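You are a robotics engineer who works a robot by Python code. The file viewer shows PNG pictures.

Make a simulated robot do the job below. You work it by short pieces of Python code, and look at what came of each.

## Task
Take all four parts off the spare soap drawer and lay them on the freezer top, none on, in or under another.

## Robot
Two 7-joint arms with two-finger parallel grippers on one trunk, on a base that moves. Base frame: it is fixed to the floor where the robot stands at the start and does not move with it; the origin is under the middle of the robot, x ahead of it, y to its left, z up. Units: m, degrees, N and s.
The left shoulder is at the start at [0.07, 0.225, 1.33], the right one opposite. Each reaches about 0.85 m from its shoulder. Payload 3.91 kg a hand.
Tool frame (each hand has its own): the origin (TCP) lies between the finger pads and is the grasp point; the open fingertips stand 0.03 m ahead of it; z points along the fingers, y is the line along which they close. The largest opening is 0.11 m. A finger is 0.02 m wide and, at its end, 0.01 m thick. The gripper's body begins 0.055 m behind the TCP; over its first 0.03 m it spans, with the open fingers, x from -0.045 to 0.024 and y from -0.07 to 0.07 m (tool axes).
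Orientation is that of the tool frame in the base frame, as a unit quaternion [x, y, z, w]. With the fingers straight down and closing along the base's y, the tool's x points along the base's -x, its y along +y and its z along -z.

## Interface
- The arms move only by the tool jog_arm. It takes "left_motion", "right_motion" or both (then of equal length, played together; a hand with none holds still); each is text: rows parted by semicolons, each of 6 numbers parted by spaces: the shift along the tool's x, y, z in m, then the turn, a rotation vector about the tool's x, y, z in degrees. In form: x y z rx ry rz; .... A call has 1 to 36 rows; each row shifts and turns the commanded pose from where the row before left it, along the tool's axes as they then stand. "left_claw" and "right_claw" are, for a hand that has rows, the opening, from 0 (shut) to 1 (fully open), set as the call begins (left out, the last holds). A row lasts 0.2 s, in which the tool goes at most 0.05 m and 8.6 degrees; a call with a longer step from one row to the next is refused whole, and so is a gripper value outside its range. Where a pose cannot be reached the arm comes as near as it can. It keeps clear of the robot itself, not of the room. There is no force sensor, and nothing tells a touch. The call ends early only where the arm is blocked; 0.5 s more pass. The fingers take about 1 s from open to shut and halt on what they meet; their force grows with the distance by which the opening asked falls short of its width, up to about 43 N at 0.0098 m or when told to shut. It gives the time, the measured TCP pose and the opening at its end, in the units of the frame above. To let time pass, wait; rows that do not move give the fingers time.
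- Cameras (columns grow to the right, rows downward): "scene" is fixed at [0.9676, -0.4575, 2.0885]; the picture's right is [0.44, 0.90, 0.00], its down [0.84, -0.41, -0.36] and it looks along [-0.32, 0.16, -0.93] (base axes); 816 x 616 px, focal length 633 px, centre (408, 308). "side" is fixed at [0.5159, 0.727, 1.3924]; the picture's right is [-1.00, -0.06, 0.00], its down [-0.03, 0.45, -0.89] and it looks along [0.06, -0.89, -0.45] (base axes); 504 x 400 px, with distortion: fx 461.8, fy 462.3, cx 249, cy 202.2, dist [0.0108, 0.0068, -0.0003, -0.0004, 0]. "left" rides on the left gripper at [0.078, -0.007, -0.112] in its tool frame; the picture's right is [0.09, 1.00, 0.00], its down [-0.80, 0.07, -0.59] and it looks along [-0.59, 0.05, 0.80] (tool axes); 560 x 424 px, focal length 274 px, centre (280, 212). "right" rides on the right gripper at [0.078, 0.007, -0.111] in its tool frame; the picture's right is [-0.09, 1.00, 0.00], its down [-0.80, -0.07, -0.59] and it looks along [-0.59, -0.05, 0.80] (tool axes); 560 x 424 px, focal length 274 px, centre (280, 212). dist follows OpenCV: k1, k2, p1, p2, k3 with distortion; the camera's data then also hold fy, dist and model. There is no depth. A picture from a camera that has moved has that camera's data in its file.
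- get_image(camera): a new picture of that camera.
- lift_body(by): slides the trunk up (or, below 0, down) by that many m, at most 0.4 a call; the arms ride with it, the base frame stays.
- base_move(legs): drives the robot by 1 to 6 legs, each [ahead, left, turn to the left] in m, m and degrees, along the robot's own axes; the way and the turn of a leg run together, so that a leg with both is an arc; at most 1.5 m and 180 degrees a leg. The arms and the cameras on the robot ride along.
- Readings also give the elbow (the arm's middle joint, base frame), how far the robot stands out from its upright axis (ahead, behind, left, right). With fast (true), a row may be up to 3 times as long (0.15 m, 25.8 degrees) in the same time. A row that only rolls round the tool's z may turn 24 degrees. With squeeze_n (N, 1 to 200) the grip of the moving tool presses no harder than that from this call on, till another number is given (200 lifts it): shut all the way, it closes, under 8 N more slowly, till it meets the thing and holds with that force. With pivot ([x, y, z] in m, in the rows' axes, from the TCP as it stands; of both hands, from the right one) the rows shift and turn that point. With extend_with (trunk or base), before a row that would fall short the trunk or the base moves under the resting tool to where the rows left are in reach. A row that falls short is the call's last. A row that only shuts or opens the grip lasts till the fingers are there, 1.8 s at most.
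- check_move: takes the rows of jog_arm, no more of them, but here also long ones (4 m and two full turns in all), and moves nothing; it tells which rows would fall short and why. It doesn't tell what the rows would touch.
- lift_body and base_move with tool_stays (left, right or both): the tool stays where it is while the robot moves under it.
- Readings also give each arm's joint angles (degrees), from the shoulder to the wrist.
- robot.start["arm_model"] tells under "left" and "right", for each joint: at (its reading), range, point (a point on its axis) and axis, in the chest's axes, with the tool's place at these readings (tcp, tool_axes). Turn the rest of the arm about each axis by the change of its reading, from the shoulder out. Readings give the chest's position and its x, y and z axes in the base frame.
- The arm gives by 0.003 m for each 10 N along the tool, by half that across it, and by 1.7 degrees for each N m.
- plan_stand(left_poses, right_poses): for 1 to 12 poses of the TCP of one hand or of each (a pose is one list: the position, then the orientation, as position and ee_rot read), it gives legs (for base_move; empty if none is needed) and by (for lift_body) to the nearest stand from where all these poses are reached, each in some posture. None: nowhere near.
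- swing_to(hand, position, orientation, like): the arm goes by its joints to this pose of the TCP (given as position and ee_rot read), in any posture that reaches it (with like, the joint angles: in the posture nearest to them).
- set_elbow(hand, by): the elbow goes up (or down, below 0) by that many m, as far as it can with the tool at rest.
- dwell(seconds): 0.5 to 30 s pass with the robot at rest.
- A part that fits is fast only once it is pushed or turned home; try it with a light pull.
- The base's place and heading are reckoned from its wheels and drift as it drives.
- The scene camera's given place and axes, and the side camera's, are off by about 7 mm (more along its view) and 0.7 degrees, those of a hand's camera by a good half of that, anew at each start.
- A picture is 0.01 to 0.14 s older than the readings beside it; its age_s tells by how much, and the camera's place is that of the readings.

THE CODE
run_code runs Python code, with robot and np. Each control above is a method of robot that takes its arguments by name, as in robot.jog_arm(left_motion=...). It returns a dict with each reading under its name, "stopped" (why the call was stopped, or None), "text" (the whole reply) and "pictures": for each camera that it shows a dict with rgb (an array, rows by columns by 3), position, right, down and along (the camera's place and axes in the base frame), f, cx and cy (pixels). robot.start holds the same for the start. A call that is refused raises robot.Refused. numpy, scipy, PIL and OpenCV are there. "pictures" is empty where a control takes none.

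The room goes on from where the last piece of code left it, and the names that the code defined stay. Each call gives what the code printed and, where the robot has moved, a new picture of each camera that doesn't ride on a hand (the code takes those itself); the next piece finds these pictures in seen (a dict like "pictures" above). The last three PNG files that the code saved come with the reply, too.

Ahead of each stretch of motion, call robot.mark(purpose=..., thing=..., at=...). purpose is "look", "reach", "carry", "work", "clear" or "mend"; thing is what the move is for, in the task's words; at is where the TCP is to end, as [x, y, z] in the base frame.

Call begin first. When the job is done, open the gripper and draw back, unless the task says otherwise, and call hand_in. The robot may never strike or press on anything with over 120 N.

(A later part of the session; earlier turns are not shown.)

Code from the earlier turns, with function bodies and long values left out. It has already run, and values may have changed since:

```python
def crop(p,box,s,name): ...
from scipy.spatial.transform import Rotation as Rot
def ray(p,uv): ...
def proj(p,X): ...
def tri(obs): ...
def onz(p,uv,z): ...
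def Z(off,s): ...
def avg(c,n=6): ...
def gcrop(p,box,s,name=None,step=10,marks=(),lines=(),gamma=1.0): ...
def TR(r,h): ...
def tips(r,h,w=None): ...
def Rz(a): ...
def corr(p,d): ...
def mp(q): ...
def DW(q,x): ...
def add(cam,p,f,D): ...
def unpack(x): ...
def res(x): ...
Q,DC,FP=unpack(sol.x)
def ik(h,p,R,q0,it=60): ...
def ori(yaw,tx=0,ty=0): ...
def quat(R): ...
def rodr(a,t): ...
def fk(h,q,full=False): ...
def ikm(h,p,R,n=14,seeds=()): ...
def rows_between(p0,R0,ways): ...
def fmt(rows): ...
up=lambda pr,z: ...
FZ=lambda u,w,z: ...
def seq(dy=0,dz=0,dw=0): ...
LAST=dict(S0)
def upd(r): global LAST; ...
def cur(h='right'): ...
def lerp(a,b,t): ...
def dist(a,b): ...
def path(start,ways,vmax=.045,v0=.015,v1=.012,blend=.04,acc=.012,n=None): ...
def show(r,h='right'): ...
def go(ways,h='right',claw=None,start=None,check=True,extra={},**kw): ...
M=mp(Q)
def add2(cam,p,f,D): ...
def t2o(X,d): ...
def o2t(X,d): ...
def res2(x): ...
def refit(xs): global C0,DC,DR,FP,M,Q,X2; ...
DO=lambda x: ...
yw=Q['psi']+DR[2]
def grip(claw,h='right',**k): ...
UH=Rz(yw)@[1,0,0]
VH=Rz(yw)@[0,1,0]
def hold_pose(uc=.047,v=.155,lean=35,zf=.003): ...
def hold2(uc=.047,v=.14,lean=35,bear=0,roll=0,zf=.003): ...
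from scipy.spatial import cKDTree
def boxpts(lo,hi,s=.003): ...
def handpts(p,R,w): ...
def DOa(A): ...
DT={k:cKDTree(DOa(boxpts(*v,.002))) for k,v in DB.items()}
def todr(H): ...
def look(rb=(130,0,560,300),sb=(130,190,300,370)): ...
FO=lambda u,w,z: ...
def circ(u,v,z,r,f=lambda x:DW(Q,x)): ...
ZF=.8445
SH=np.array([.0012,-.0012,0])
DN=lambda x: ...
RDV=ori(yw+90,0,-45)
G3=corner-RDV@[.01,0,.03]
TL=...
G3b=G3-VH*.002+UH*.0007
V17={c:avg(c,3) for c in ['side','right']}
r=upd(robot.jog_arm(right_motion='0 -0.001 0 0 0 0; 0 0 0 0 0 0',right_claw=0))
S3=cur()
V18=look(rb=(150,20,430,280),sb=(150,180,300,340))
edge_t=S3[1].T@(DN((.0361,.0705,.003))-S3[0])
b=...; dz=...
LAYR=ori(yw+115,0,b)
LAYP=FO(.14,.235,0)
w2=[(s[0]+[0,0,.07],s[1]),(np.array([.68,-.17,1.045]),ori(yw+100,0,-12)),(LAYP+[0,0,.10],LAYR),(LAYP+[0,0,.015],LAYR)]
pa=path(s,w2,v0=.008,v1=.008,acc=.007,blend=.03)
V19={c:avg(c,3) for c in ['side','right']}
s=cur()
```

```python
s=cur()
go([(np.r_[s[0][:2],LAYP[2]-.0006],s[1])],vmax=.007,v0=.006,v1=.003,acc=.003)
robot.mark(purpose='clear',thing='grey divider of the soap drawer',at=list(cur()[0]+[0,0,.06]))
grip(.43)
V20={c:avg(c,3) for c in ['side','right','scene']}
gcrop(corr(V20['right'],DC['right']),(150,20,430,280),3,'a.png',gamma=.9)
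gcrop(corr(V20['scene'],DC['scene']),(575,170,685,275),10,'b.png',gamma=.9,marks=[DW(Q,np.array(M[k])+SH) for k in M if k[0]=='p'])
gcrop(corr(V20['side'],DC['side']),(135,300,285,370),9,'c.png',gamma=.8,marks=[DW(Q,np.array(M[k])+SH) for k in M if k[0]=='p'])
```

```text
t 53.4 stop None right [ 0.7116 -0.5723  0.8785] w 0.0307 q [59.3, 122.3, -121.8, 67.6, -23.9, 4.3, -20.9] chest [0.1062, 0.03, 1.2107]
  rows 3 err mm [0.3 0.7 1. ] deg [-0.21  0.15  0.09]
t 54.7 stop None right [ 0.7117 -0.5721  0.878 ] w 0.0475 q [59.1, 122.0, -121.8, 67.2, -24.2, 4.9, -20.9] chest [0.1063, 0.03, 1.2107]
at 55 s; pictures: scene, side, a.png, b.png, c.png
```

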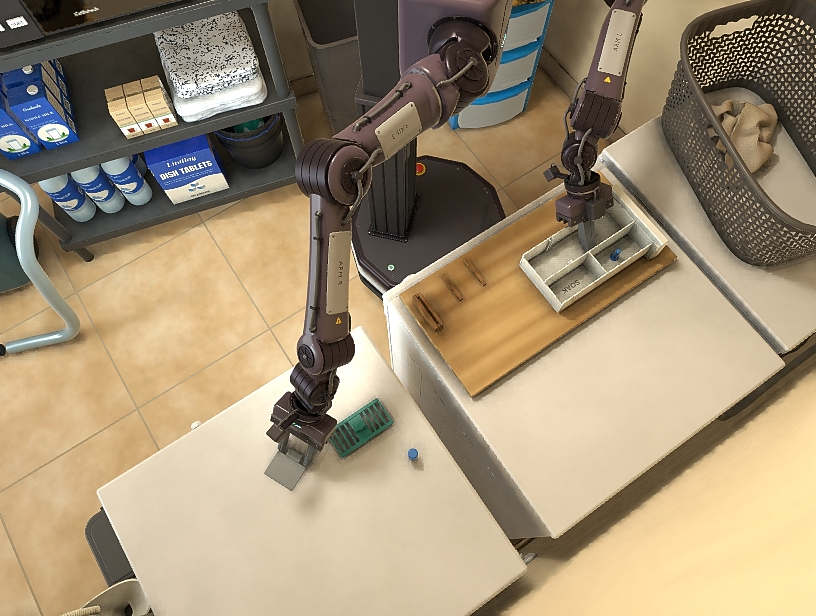

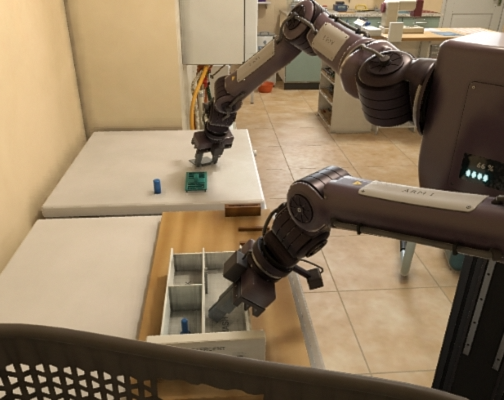

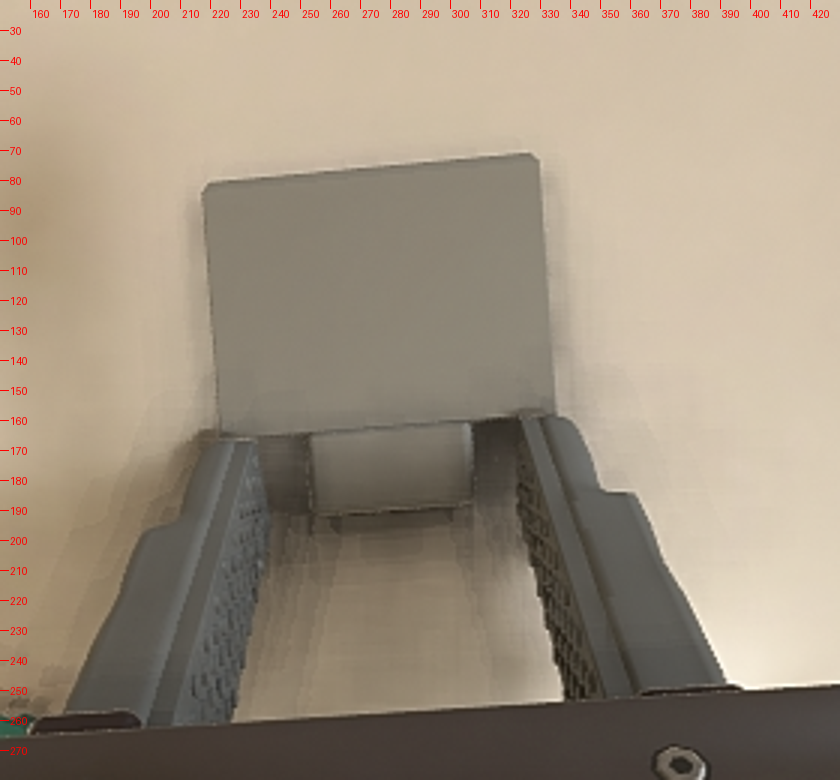

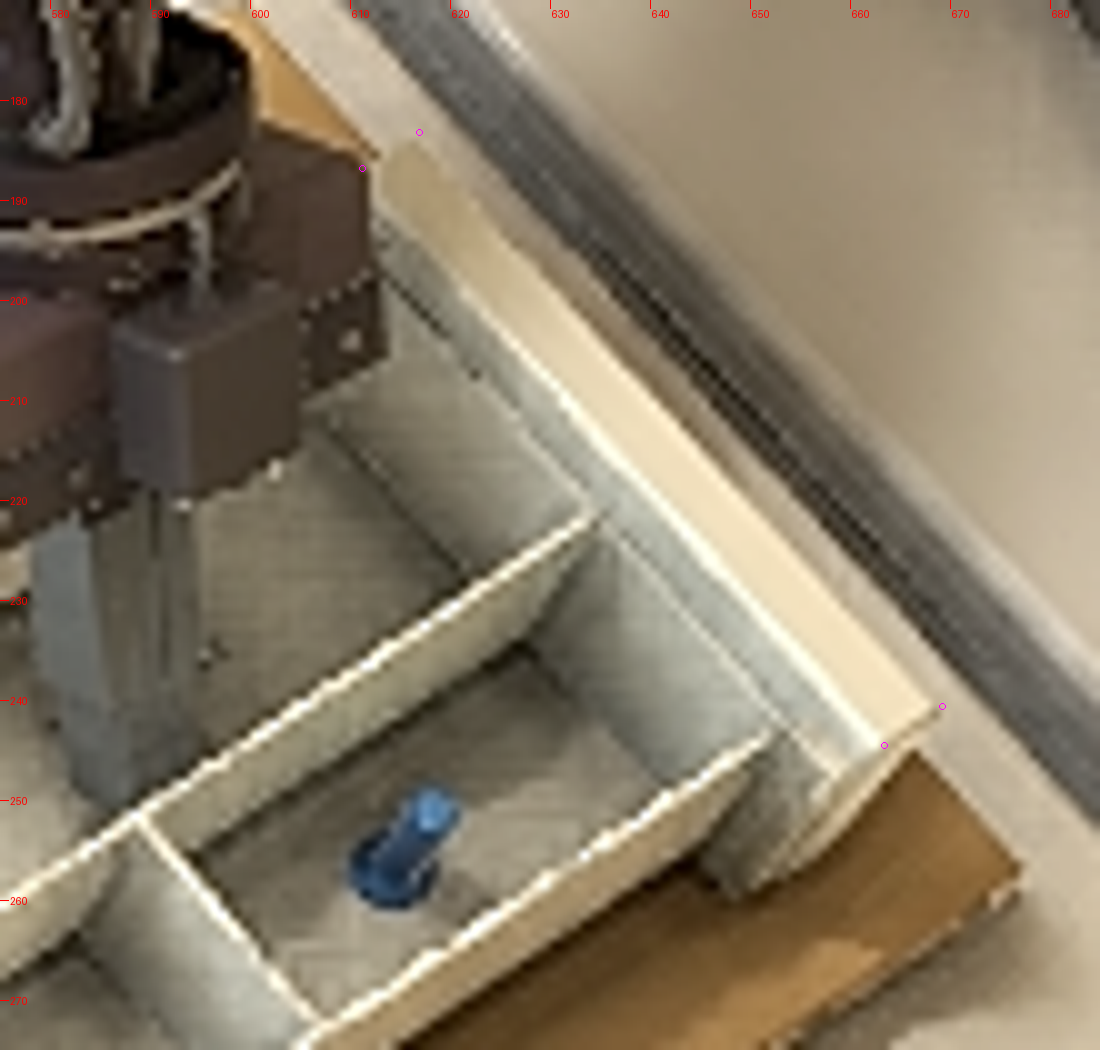

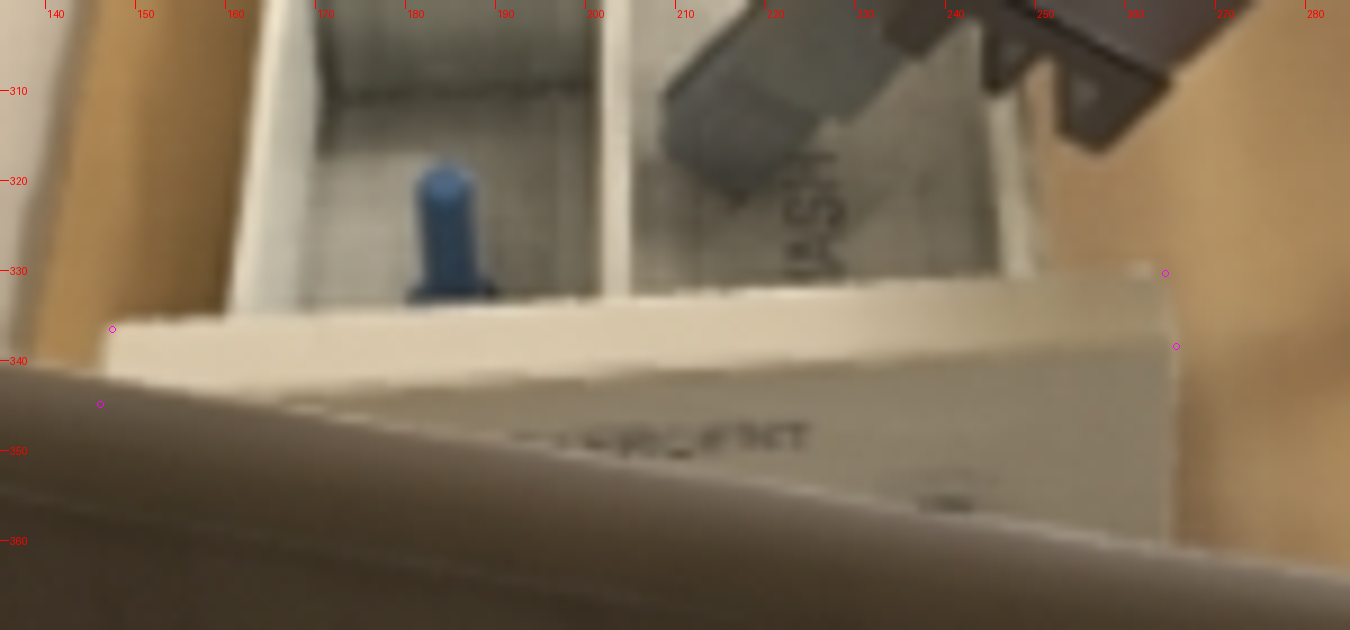

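```python
cs=corr(V20['scene'],DC['scene']); cd=corr(V20['side'],DC['side'])
for z in(1.09,1.11,1.13): print(z,'side',[onz(cd,uv,z).round(3).tolist() for uv in[(20,324),(100,332),(200,349),(300,365)]],'scene',[onz(cs,uv,z).round(3).tolist() for uv in[(697,100),(715,145),(745,187)]])
SH=np.array([.0018,-.0016,0])
G4=DN(((Q['p0']+Q['p1'])/2,(Q['pv0']+Q['pv1'])/2,Q['H']+.0022+.03)); RP4=ori(yw+180); print(G4.round(4))
s=cur(); Hl=cKDTree(handpts(*cur('left'),0))
w1=[(s[0]-s[1][:,2]*.03+[0,0,.05],s[1]),(np.array([.72,-.22,1.01]),ori(yw+135,0,10)),(np.array([.68,.13,1.02]),ori(yw+175)),(G4+[.008,-.003,.055],RP4),(G4+[0,0,.025],RP4)]
pa=path(s,w1,blend=.05,v1=.008); print(len(pa),[round(Hl.query(handpts(*p_,.04))[0].min()*1000) for p_ in pa[-8:]+[(G4,RP4)]])
F4=FO(.07,.135,ZF+G4[2]-DN((0,0,0))[2]); RF4=ori(yw+90)
w2=[(G4,RP4),(G4+[0,0,.07],RP4),(np.array([.69,.12,1.035]),ori(yw+165)),(np.array([.70,-.2,1.03]),ori(yw+125)),(F4+[0,0,.07],RF4),(F4,RF4)]
print(robot.check_move(right_motion=fmt(rows_between(*s,w1+w2)))['text'])
```

```text
1.09 side [[0.75, 0.405, 1.09], [0.671, 0.411, 1.09], [0.576, 0.427, 1.09], [0.488, 0.439, 1.09]] scene [[0.489, 0.394, 1.09], [0.588, 0.365, 1.09], [0.687, 0.36, 1.09]]
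1.11 side [[0.734, 0.427, 1.11], [0.661, 0.432, 1.11], [0.572, 0.447, 1.11], [0.49, 0.459, 1.11]] scene [[0.498, 0.377, 1.11], [0.596, 0.348, 1.11], [0.693, 0.344, 1.11]]
1.13 side [[0.719, 0.448, 1.13], [0.651, 0.453, 1.13], [0.568, 0.467, 1.13], [0.492, 0.478, 1.13]] scene [[0.508, 0.36, 1.13], [0.604, 0.332, 1.13], [0.698, 0.327, 1.13]]
[0.5974 0.25   0.9567]
23 [111, 88, 76, 58, 40, 44, 31, 28, 26]
every row is in reach
at 55 s; pictures: scene, side
```

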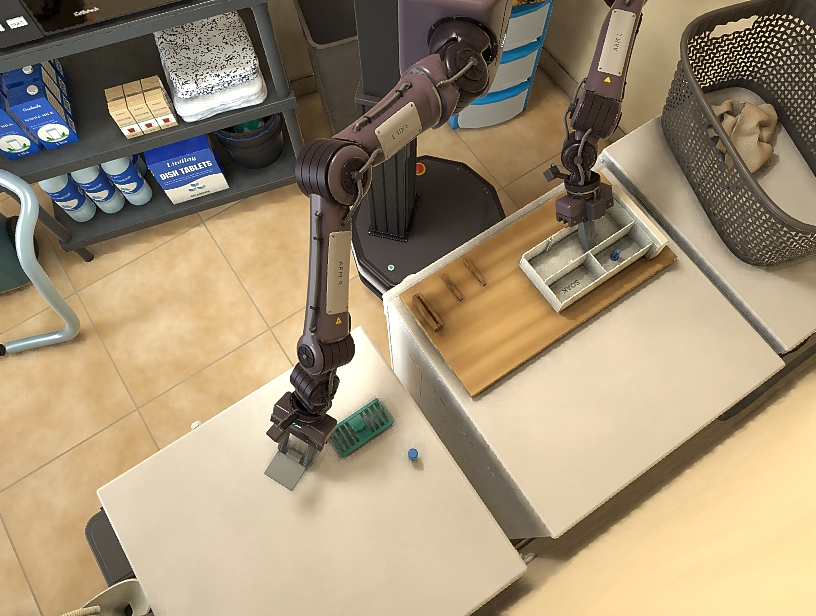

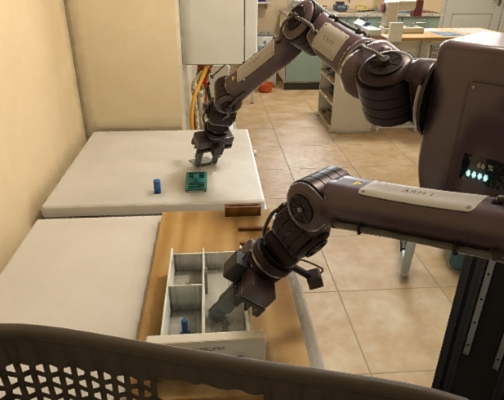

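```python
robot.mark(purpose='reach',thing='front panel of the soap drawer',at=list(G4))
go(w1,blend=.05,v1=.008); show(LAST,'left')
V21={c:avg(c,3) for c in ['side','right']}
pb=[(Q['p0'],Q['pv0']),(Q['p1'],Q['pv0']),(Q['p1'],Q['pv1']),(Q['p0'],Q['pv1'])]
PLn=[(DN((*pb[i],Q['Hp'])),DN((*pb[(i+1)%4],Q['Hp']))) for i in range(4)]
gcrop(corr(V21['right'],DC['right']),(170,0,400,270),5,'a.png',gamma=1.1,lines=PLn,marks=tips(LAST,'right'))
gcrop(corr(V21['side'],DC['side']),(120,200,300,370),6,'b.png',gamma=.7)
```

```text
t 59.9 stop None right [0.5949 0.2502 0.981 ] w 0.0475 q [-49.1, 142.1, 40.6, 106.1, -61.1, 23.9, 12.5] chest [0.1061, 0.0337, 1.2114]
  rows 23 err mm [-2.5  0.2 -0.7] deg [-0.1  -0.24  0.15]
t 59.9 stop None left [0.5857 0.1405 0.9049] w 0.0001 q [84.3, -18.6, -102.2, 77.7, -48.6, -26.9, 134.7] chest [0.1061, 0.0337, 1.2114]
at 60 s; pictures: scene, side, a.png, b.png
```

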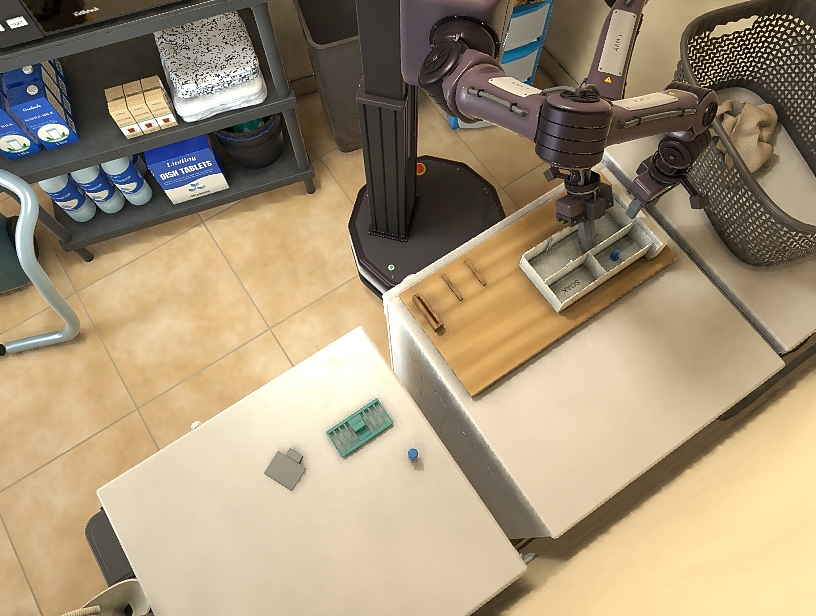

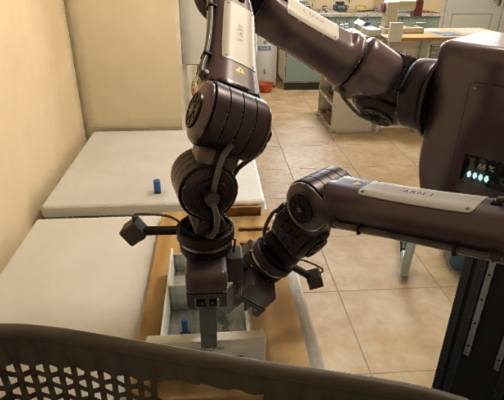

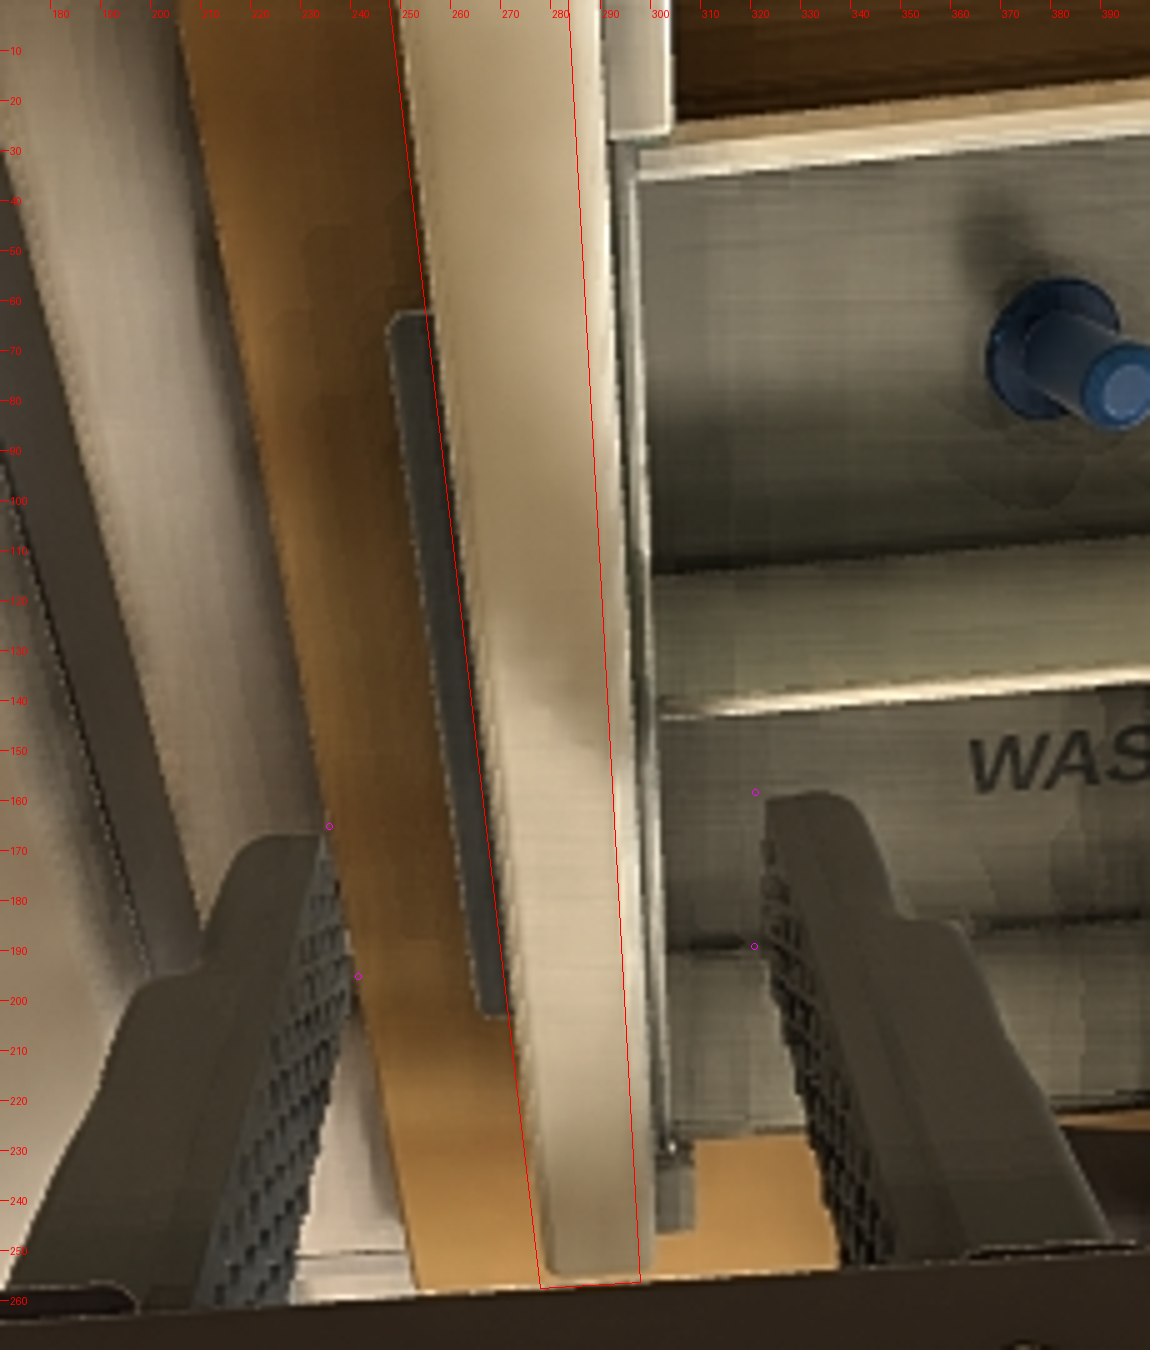

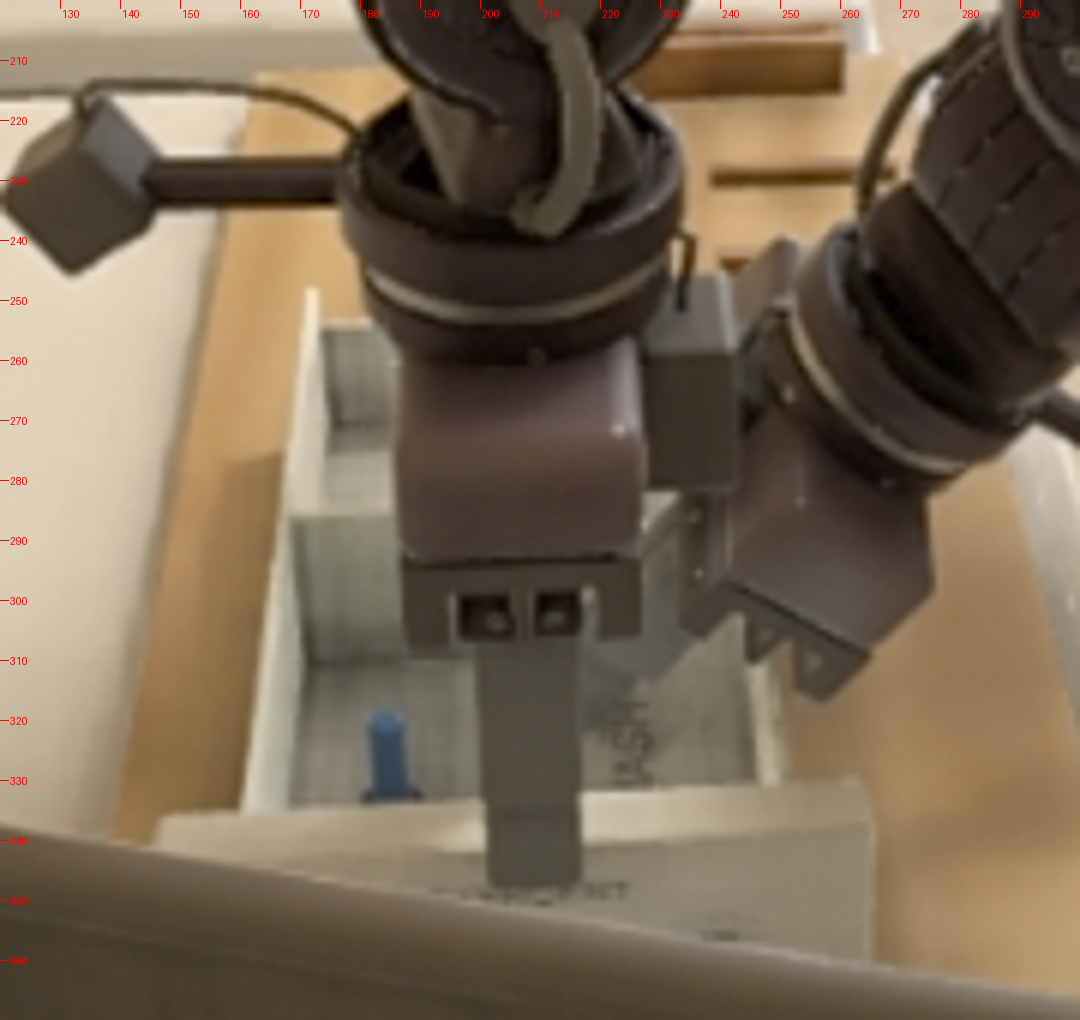

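```python
G4b=G4-VH*.0012+UH*.001
go([(G4b,RP4)],claw=.33,vmax=.012,v0=.008,v1=.005,acc=.004)
V22={c:avg(c,3) for c in ['side','right']}
gcrop(corr(V22['right'],DC['right']),(200,100,370,270),6,'a.png',gamma=1.0,marks=tips(LAST,'right'))
```

```text
t 60.7 stop None right [0.5968 0.2485 0.9582] w 0.037 q [-52.0, 142.0, 39.4, 105.5, -58.5, 21.7, 12.2] chest [0.1062, 0.0339, 1.2114]
  rows 3 err mm [-1.8 -0.5  1.5] deg [-0.01  0.11  0.03]
at 61 s; pictures: scene, side, a.png
```

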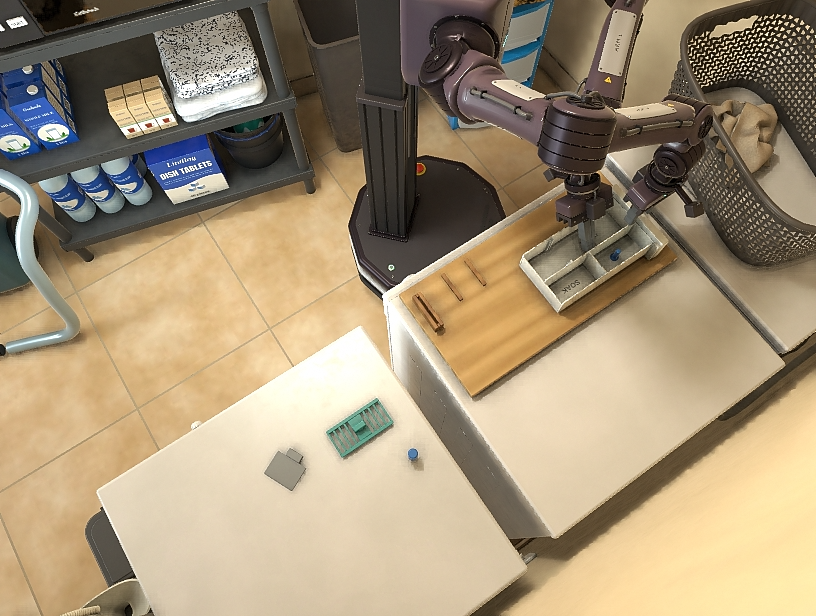

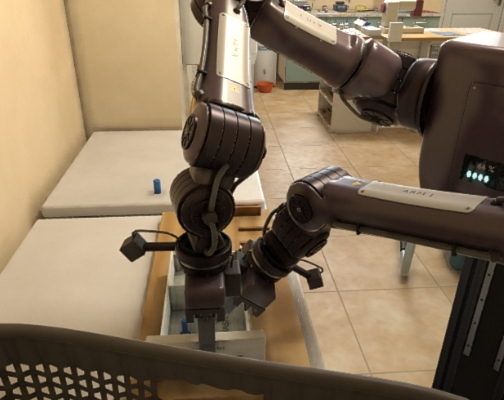

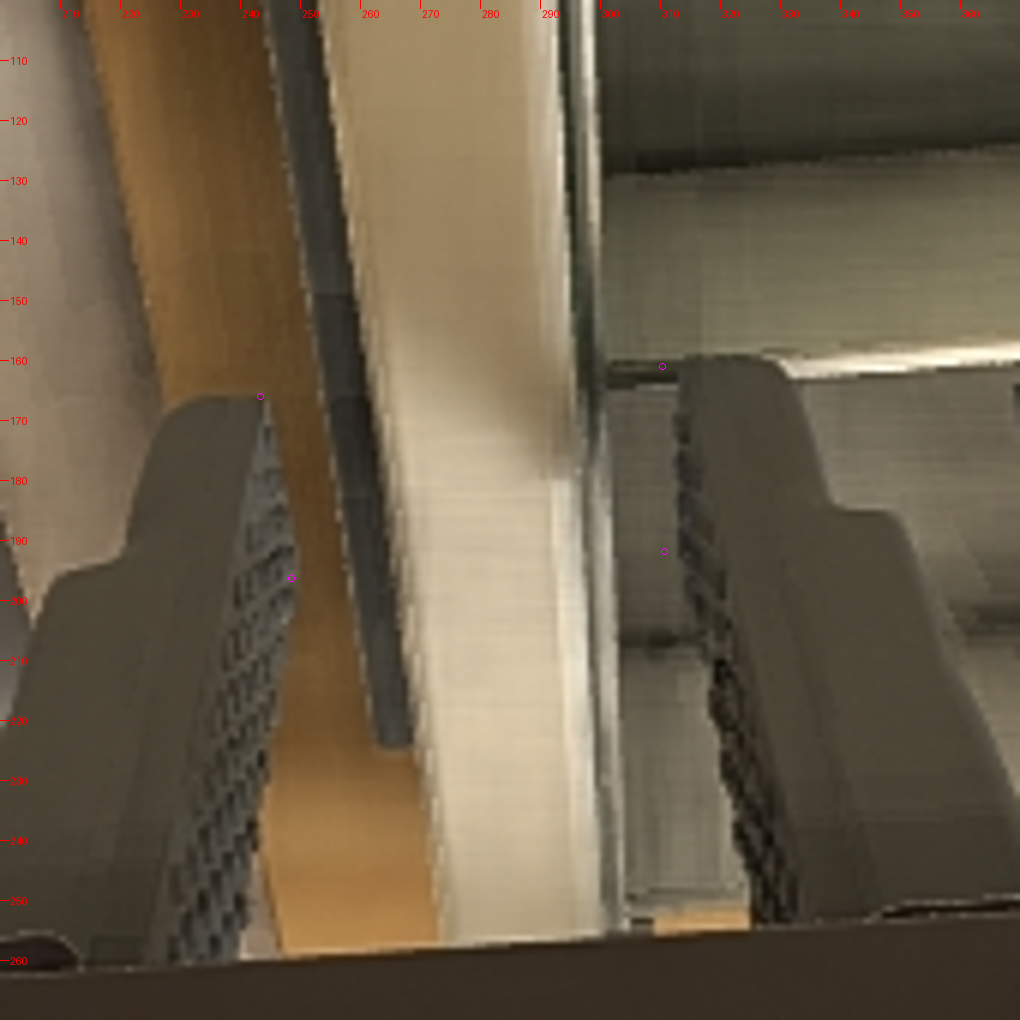

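```python
robot.mark(purpose='work',thing='front panel of the soap drawer',at=list(G4b+[0,0,.07]))
r=upd(robot.jog_arm(right_motion='0 0 0.001 0 0 0; 0 0 0 0 0 0',right_claw=0)); show(r)
S4=cur()
if .012<r['right_width']<.02:
    go([(S4[0]+[0,0,.018],S4[1])],vmax=.004,v0=.003,v1=.004); show(LAST,'left')
V23=look(rb=(150,0,450,280),sb=(120,220,300,380))
```

```text
t 61.9 stop None right [0.597  0.2491 0.9568] w 0.0171 q [-52.1, 141.9, 39.3, 105.3, -58.3, 21.7, 12.0] chest [0.1062, 0.0338, 1.2114]
t 63.6 stop None right [0.5975 0.2482 0.9725] w 0.0171 q [-49.7, 141.5, 39.5, 105.8, -59.7, 23.4, 11.7] chest [0.1062, 0.0341, 1.2114]
  rows 5 err mm [ 0.5 -0.9 -2.3] deg [0.33 0.25 0.11]
t 63.6 stop None left [0.5857 0.1405 0.9049] w 0.0001 q [84.3, -18.6, -102.2, 77.7, -48.6, -26.9, 134.6] chest [0.1062, 0.0341, 1.2114]
at 64 s; pictures: scene, side, a.png, b.png
```

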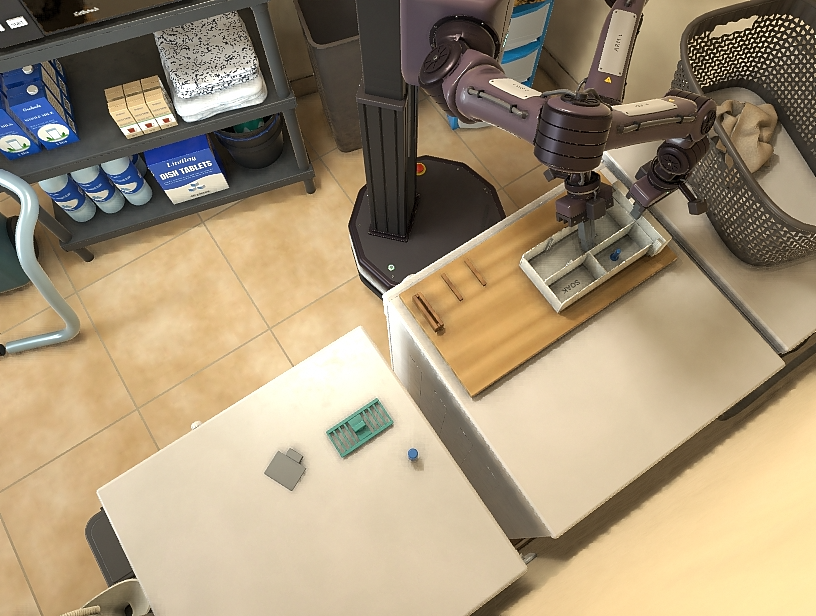

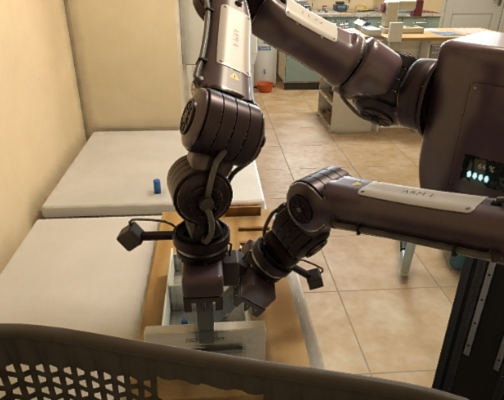

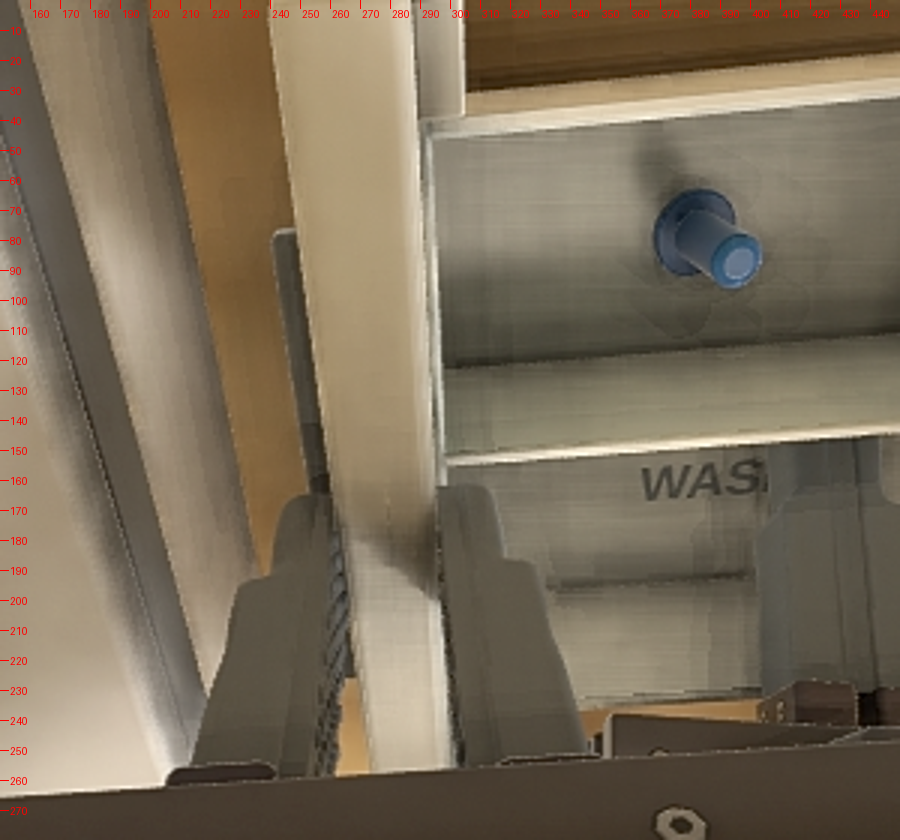

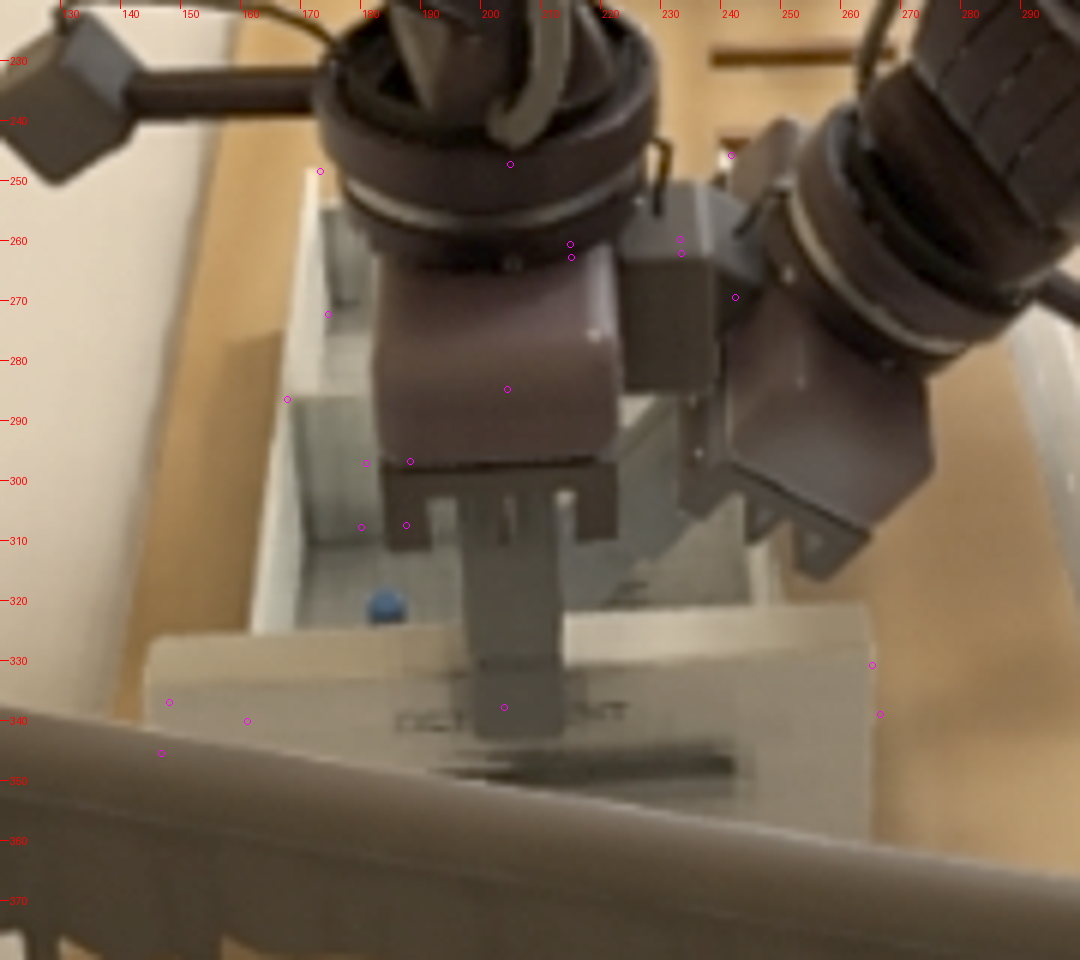

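```python
s=cur()
go([(s[0]+[0,0,.054],s[1])],vmax=.016,v0=.008,v1=.012,acc=.004); show(LAST,'left')
V24={c:avg(c,3) for c in ['side','right','scene']}
gcrop(corr(V24['right'],DC['right']),(150,0,450,280),3,'a.png',gamma=.8)
gcrop(corr(V24['side'],DC['side']),(120,240,300,380),7,'b.png',gamma=.7)
gcrop(corr(V24['scene'],DC['scene']),(575,160,705,285),9,'c.png',gamma=.9)
```

```text
t 64.9 stop None right [0.5976 0.2484 1.0271] w 0.0171 q [-43.0, 142.0, 40.4, 105.6, -64.4, 29.8, 10.3] chest [0.106, 0.0338, 1.2114]
  rows 4 err mm [0.1 0.2 0.6] deg [-0.33 -0.25  0.  ]
t 64.9 stop None left [0.5857 0.1405 0.9049] w 0.0001 q [84.3, -18.6, -102.3, 77.7, -48.6, -26.9, 134.6] chest [0.106, 0.0338, 1.2114]
at 65 s; pictures: scene, side, a.png, b.png, c.png
```

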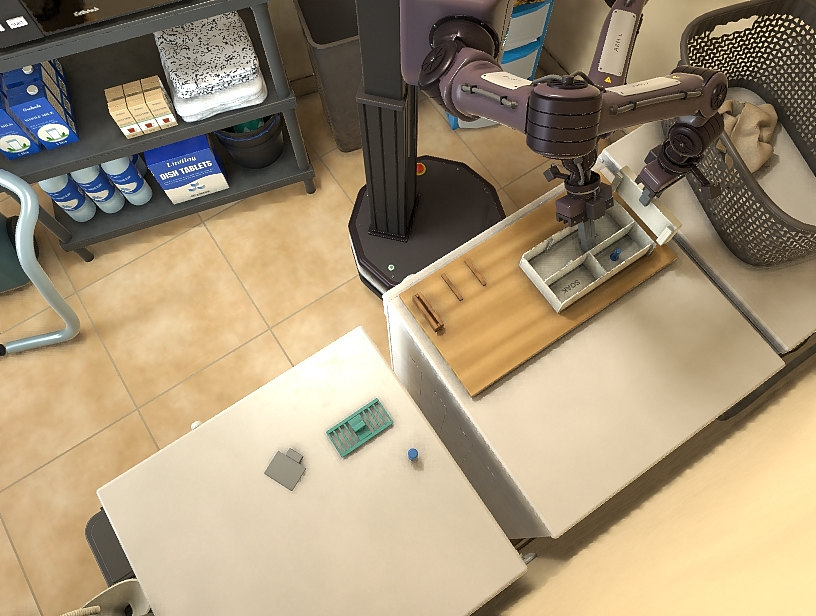

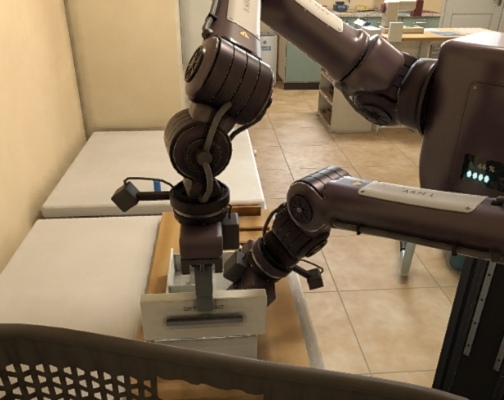

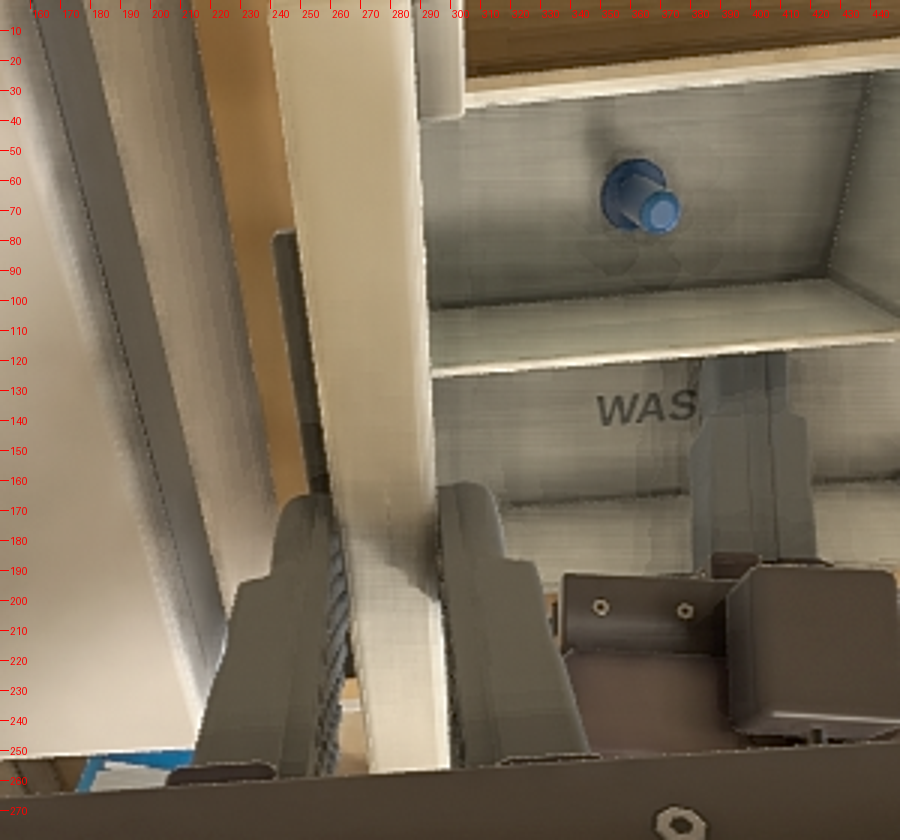

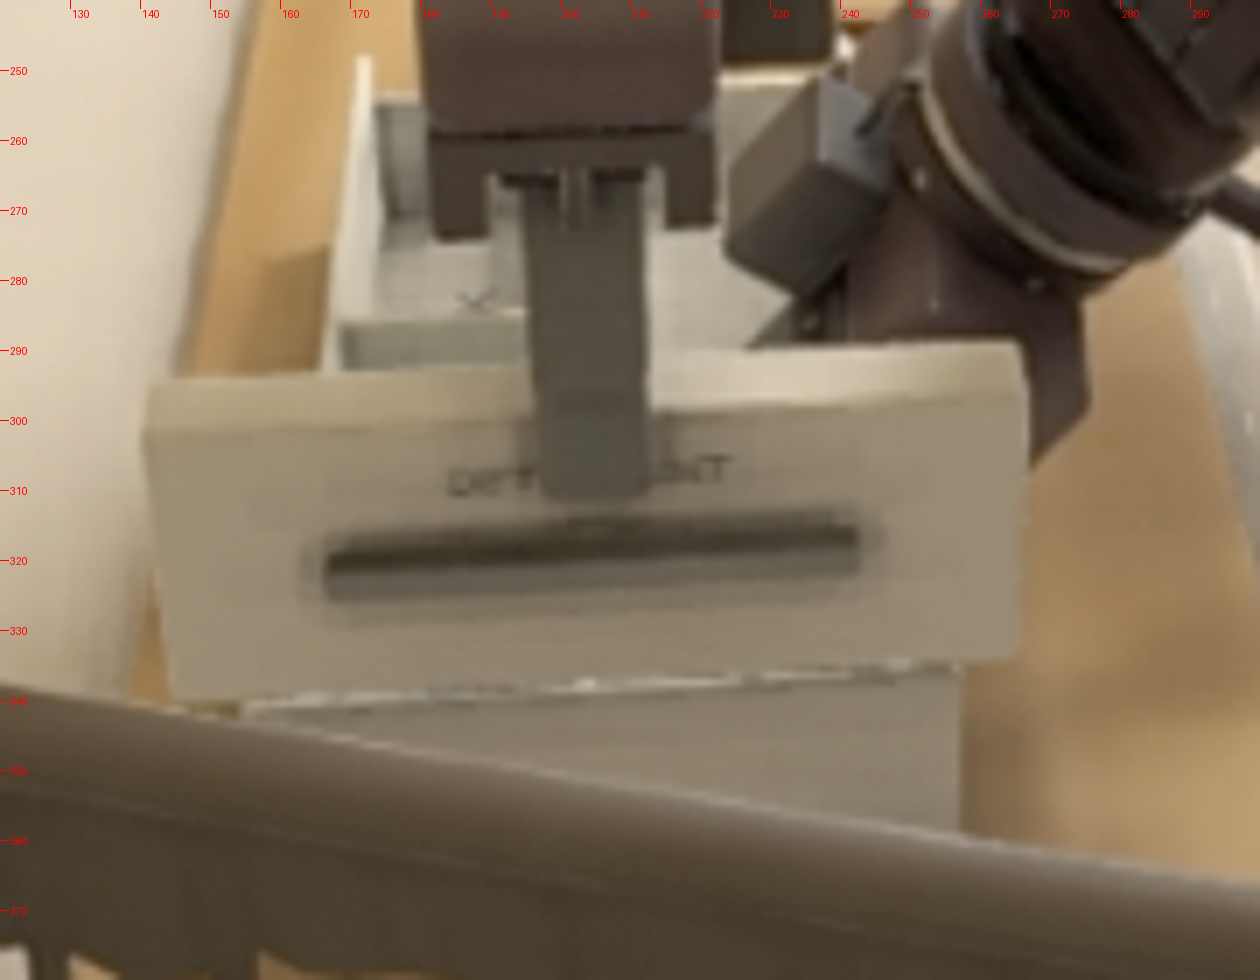

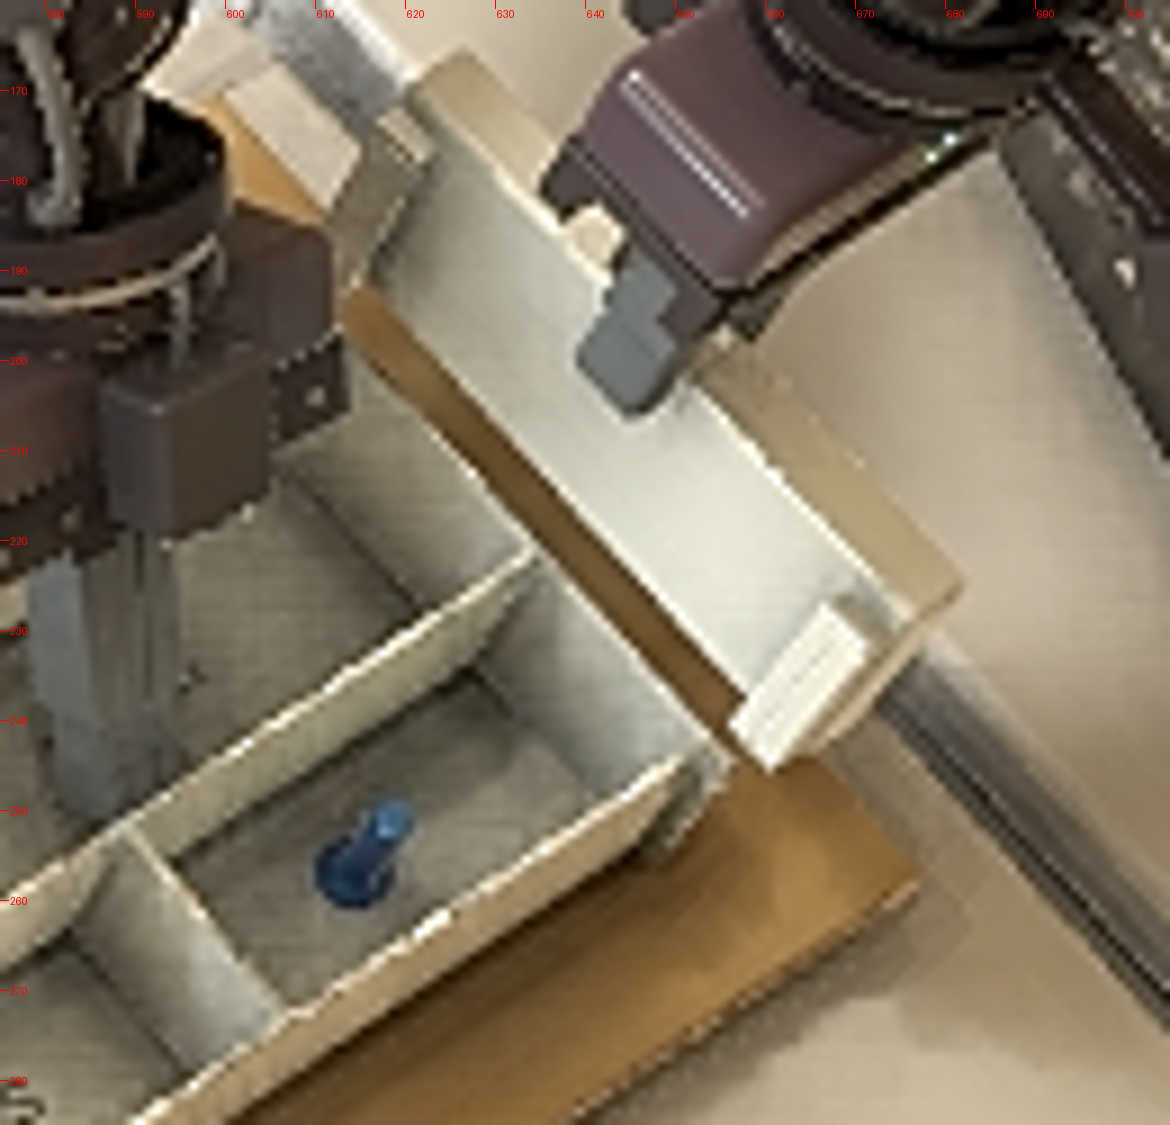

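```python
s=cur(); cd=corr(V24['side'],DC['side']); ct=o2t(s[0],DR); uh=Rz(7.87)@[1,0,0]; vh=Rz(7.87)@[0,1,0]
for dz in(.019,.082,.085,.088): print(dz,[proj(cd,ct+uh*a_+vh*.0085-[0,0,dz]).round(1) for a_ in(.082,-.080)])
F4=FO(.07,.135,ZF+.0855); RF4=ori(yw+90)
rw=[(s[0]+UH*.075+[0,0,.012],s[1]),(np.array([.70,.08,1.04]),ori(yw+165)),(np.array([.69,-.22,1.03]),ori(yw+125)),(F4+[0,0,.075],RF4),(F4+[0,0,.012],RF4)]
pr=path(s,rw,v0=.01,v1=.008,acc=.008,blend=.05)
sl=cur('left'); lc=(sl[0]-[0,0,.0065],sl[1]); LEND=sl[0]-sl[1][:,2]*.17+[0,0,.02]
pl_=path(lc,[(sl[0]+[0,0,.004],sl[1]),(sl[0]-sl[1][:,2]*.08+[0,0,.008],sl[1]),(LEND,sl[1])],v0=.008,acc=.008,blend=.005)
nl=len(pl_); pl_+=[pl_[-1]]*(len(pr)-nl); print(len(pr),nl,LEND.round(3))
PB=boxpts((-.082,-.017,.019),(.082,.017,.086))
cl=[]
for (p,R),(p2,R2) in zip(pr[:10],pl_):
    H=handpts(p2,R2,0); cl.append((round(cKDTree(H).query(np.vstack([handpts(p,R,.017),PB@R.T+p]))[0].min()*1000),round(DT['near'].query(H)[0].min()*1000)))
print(cl)
A4=dict(right_motion=fmt(rows_between(*s,pr)),left_motion=fmt(rows_between(*lc,pl_)))
print(robot.check_move(**A4)['text'])
```

```text
0.019 [array([139.8, 302.6]), array([265.7, 296.7])]
0.082 [array([144.5, 339.9]), array([264.6, 333.5])]
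0.085 [array([144.7, 341.6]), array([264.6, 335.2])]
0.088 [array([144.9, 343.3]), array([264.5, 336.9])]
23 8 [0.483 0.148 1.06 ]
[(14, 9), (19, 10), (44, 12), (49, 18), (59, 51), (81, 80), (105, 101), (133, 116), (157, 116), (186, 116)]
every row is in reach
at 65 s; pictures: scene, side
```

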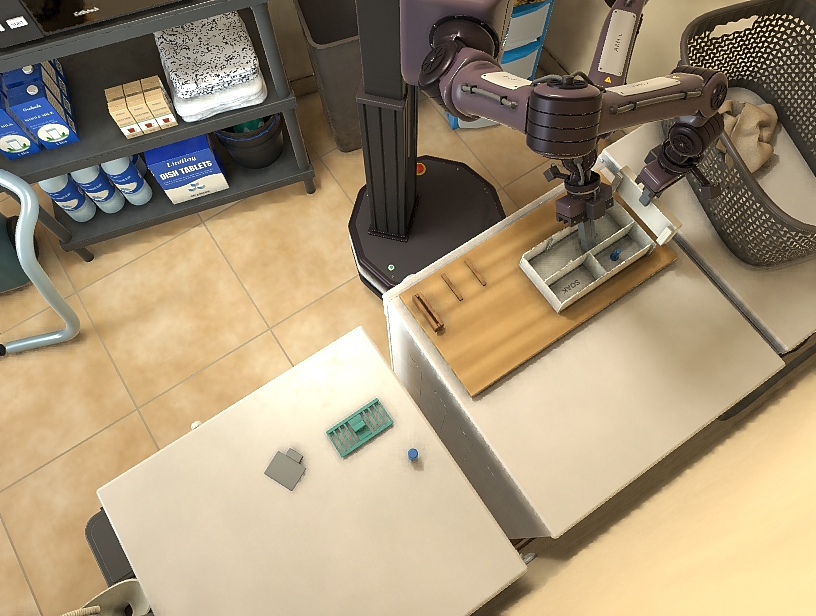

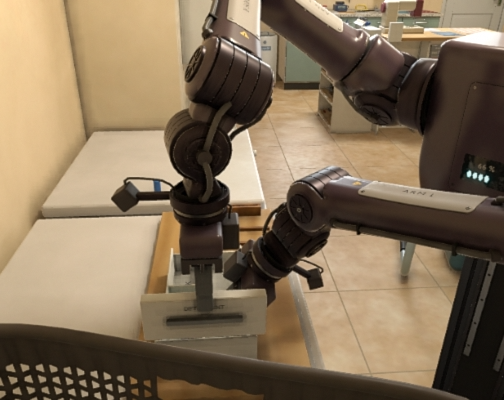

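```python
F4=FO(.07,.135,ZF+.084)
robot.mark(purpose='carry',thing='front panel of the soap drawer',at=list(F4))
r=upd(robot.jog_arm(**A4)); show(r); show(r,'left'); print((cur()[0]-F4).round(4),np.degrees(Rot.from_matrix(cur()[1]@RF4.T).as_rotvec()).round(2))
V25={c:avg(c,3) for c in ['side','right','scene']}
gcrop(corr(V25['right'],DC['right']),(100,0,460,280),3,'a.png',gamma=1.)
gcrop(corr(V25['side'],DC['side']),(140,110,280,220),9,'b.png',gamma=1.)
```

```text
t 70.6 stop None right [ 0.6221 -0.4848  0.9416] w 0.0171 q [51.5, 134.7, -105.0, 76.6, -51.2, 35.0, -7.0] chest [0.1084, 0.0312, 1.2104]
t 70.6 stop None left [0.4842 0.1497 1.0617] w 0.0001 q [100.9, -5.7, -83.2, 107.4, -73.2, -19.5, 158.4] chest [0.1084, 0.0312, 1.2104]
[-0.0033 -0.0002  0.0129] [ 0.32  0.02 -0.25]
at 71 s; pictures: scene, side, a.png, b.png
```

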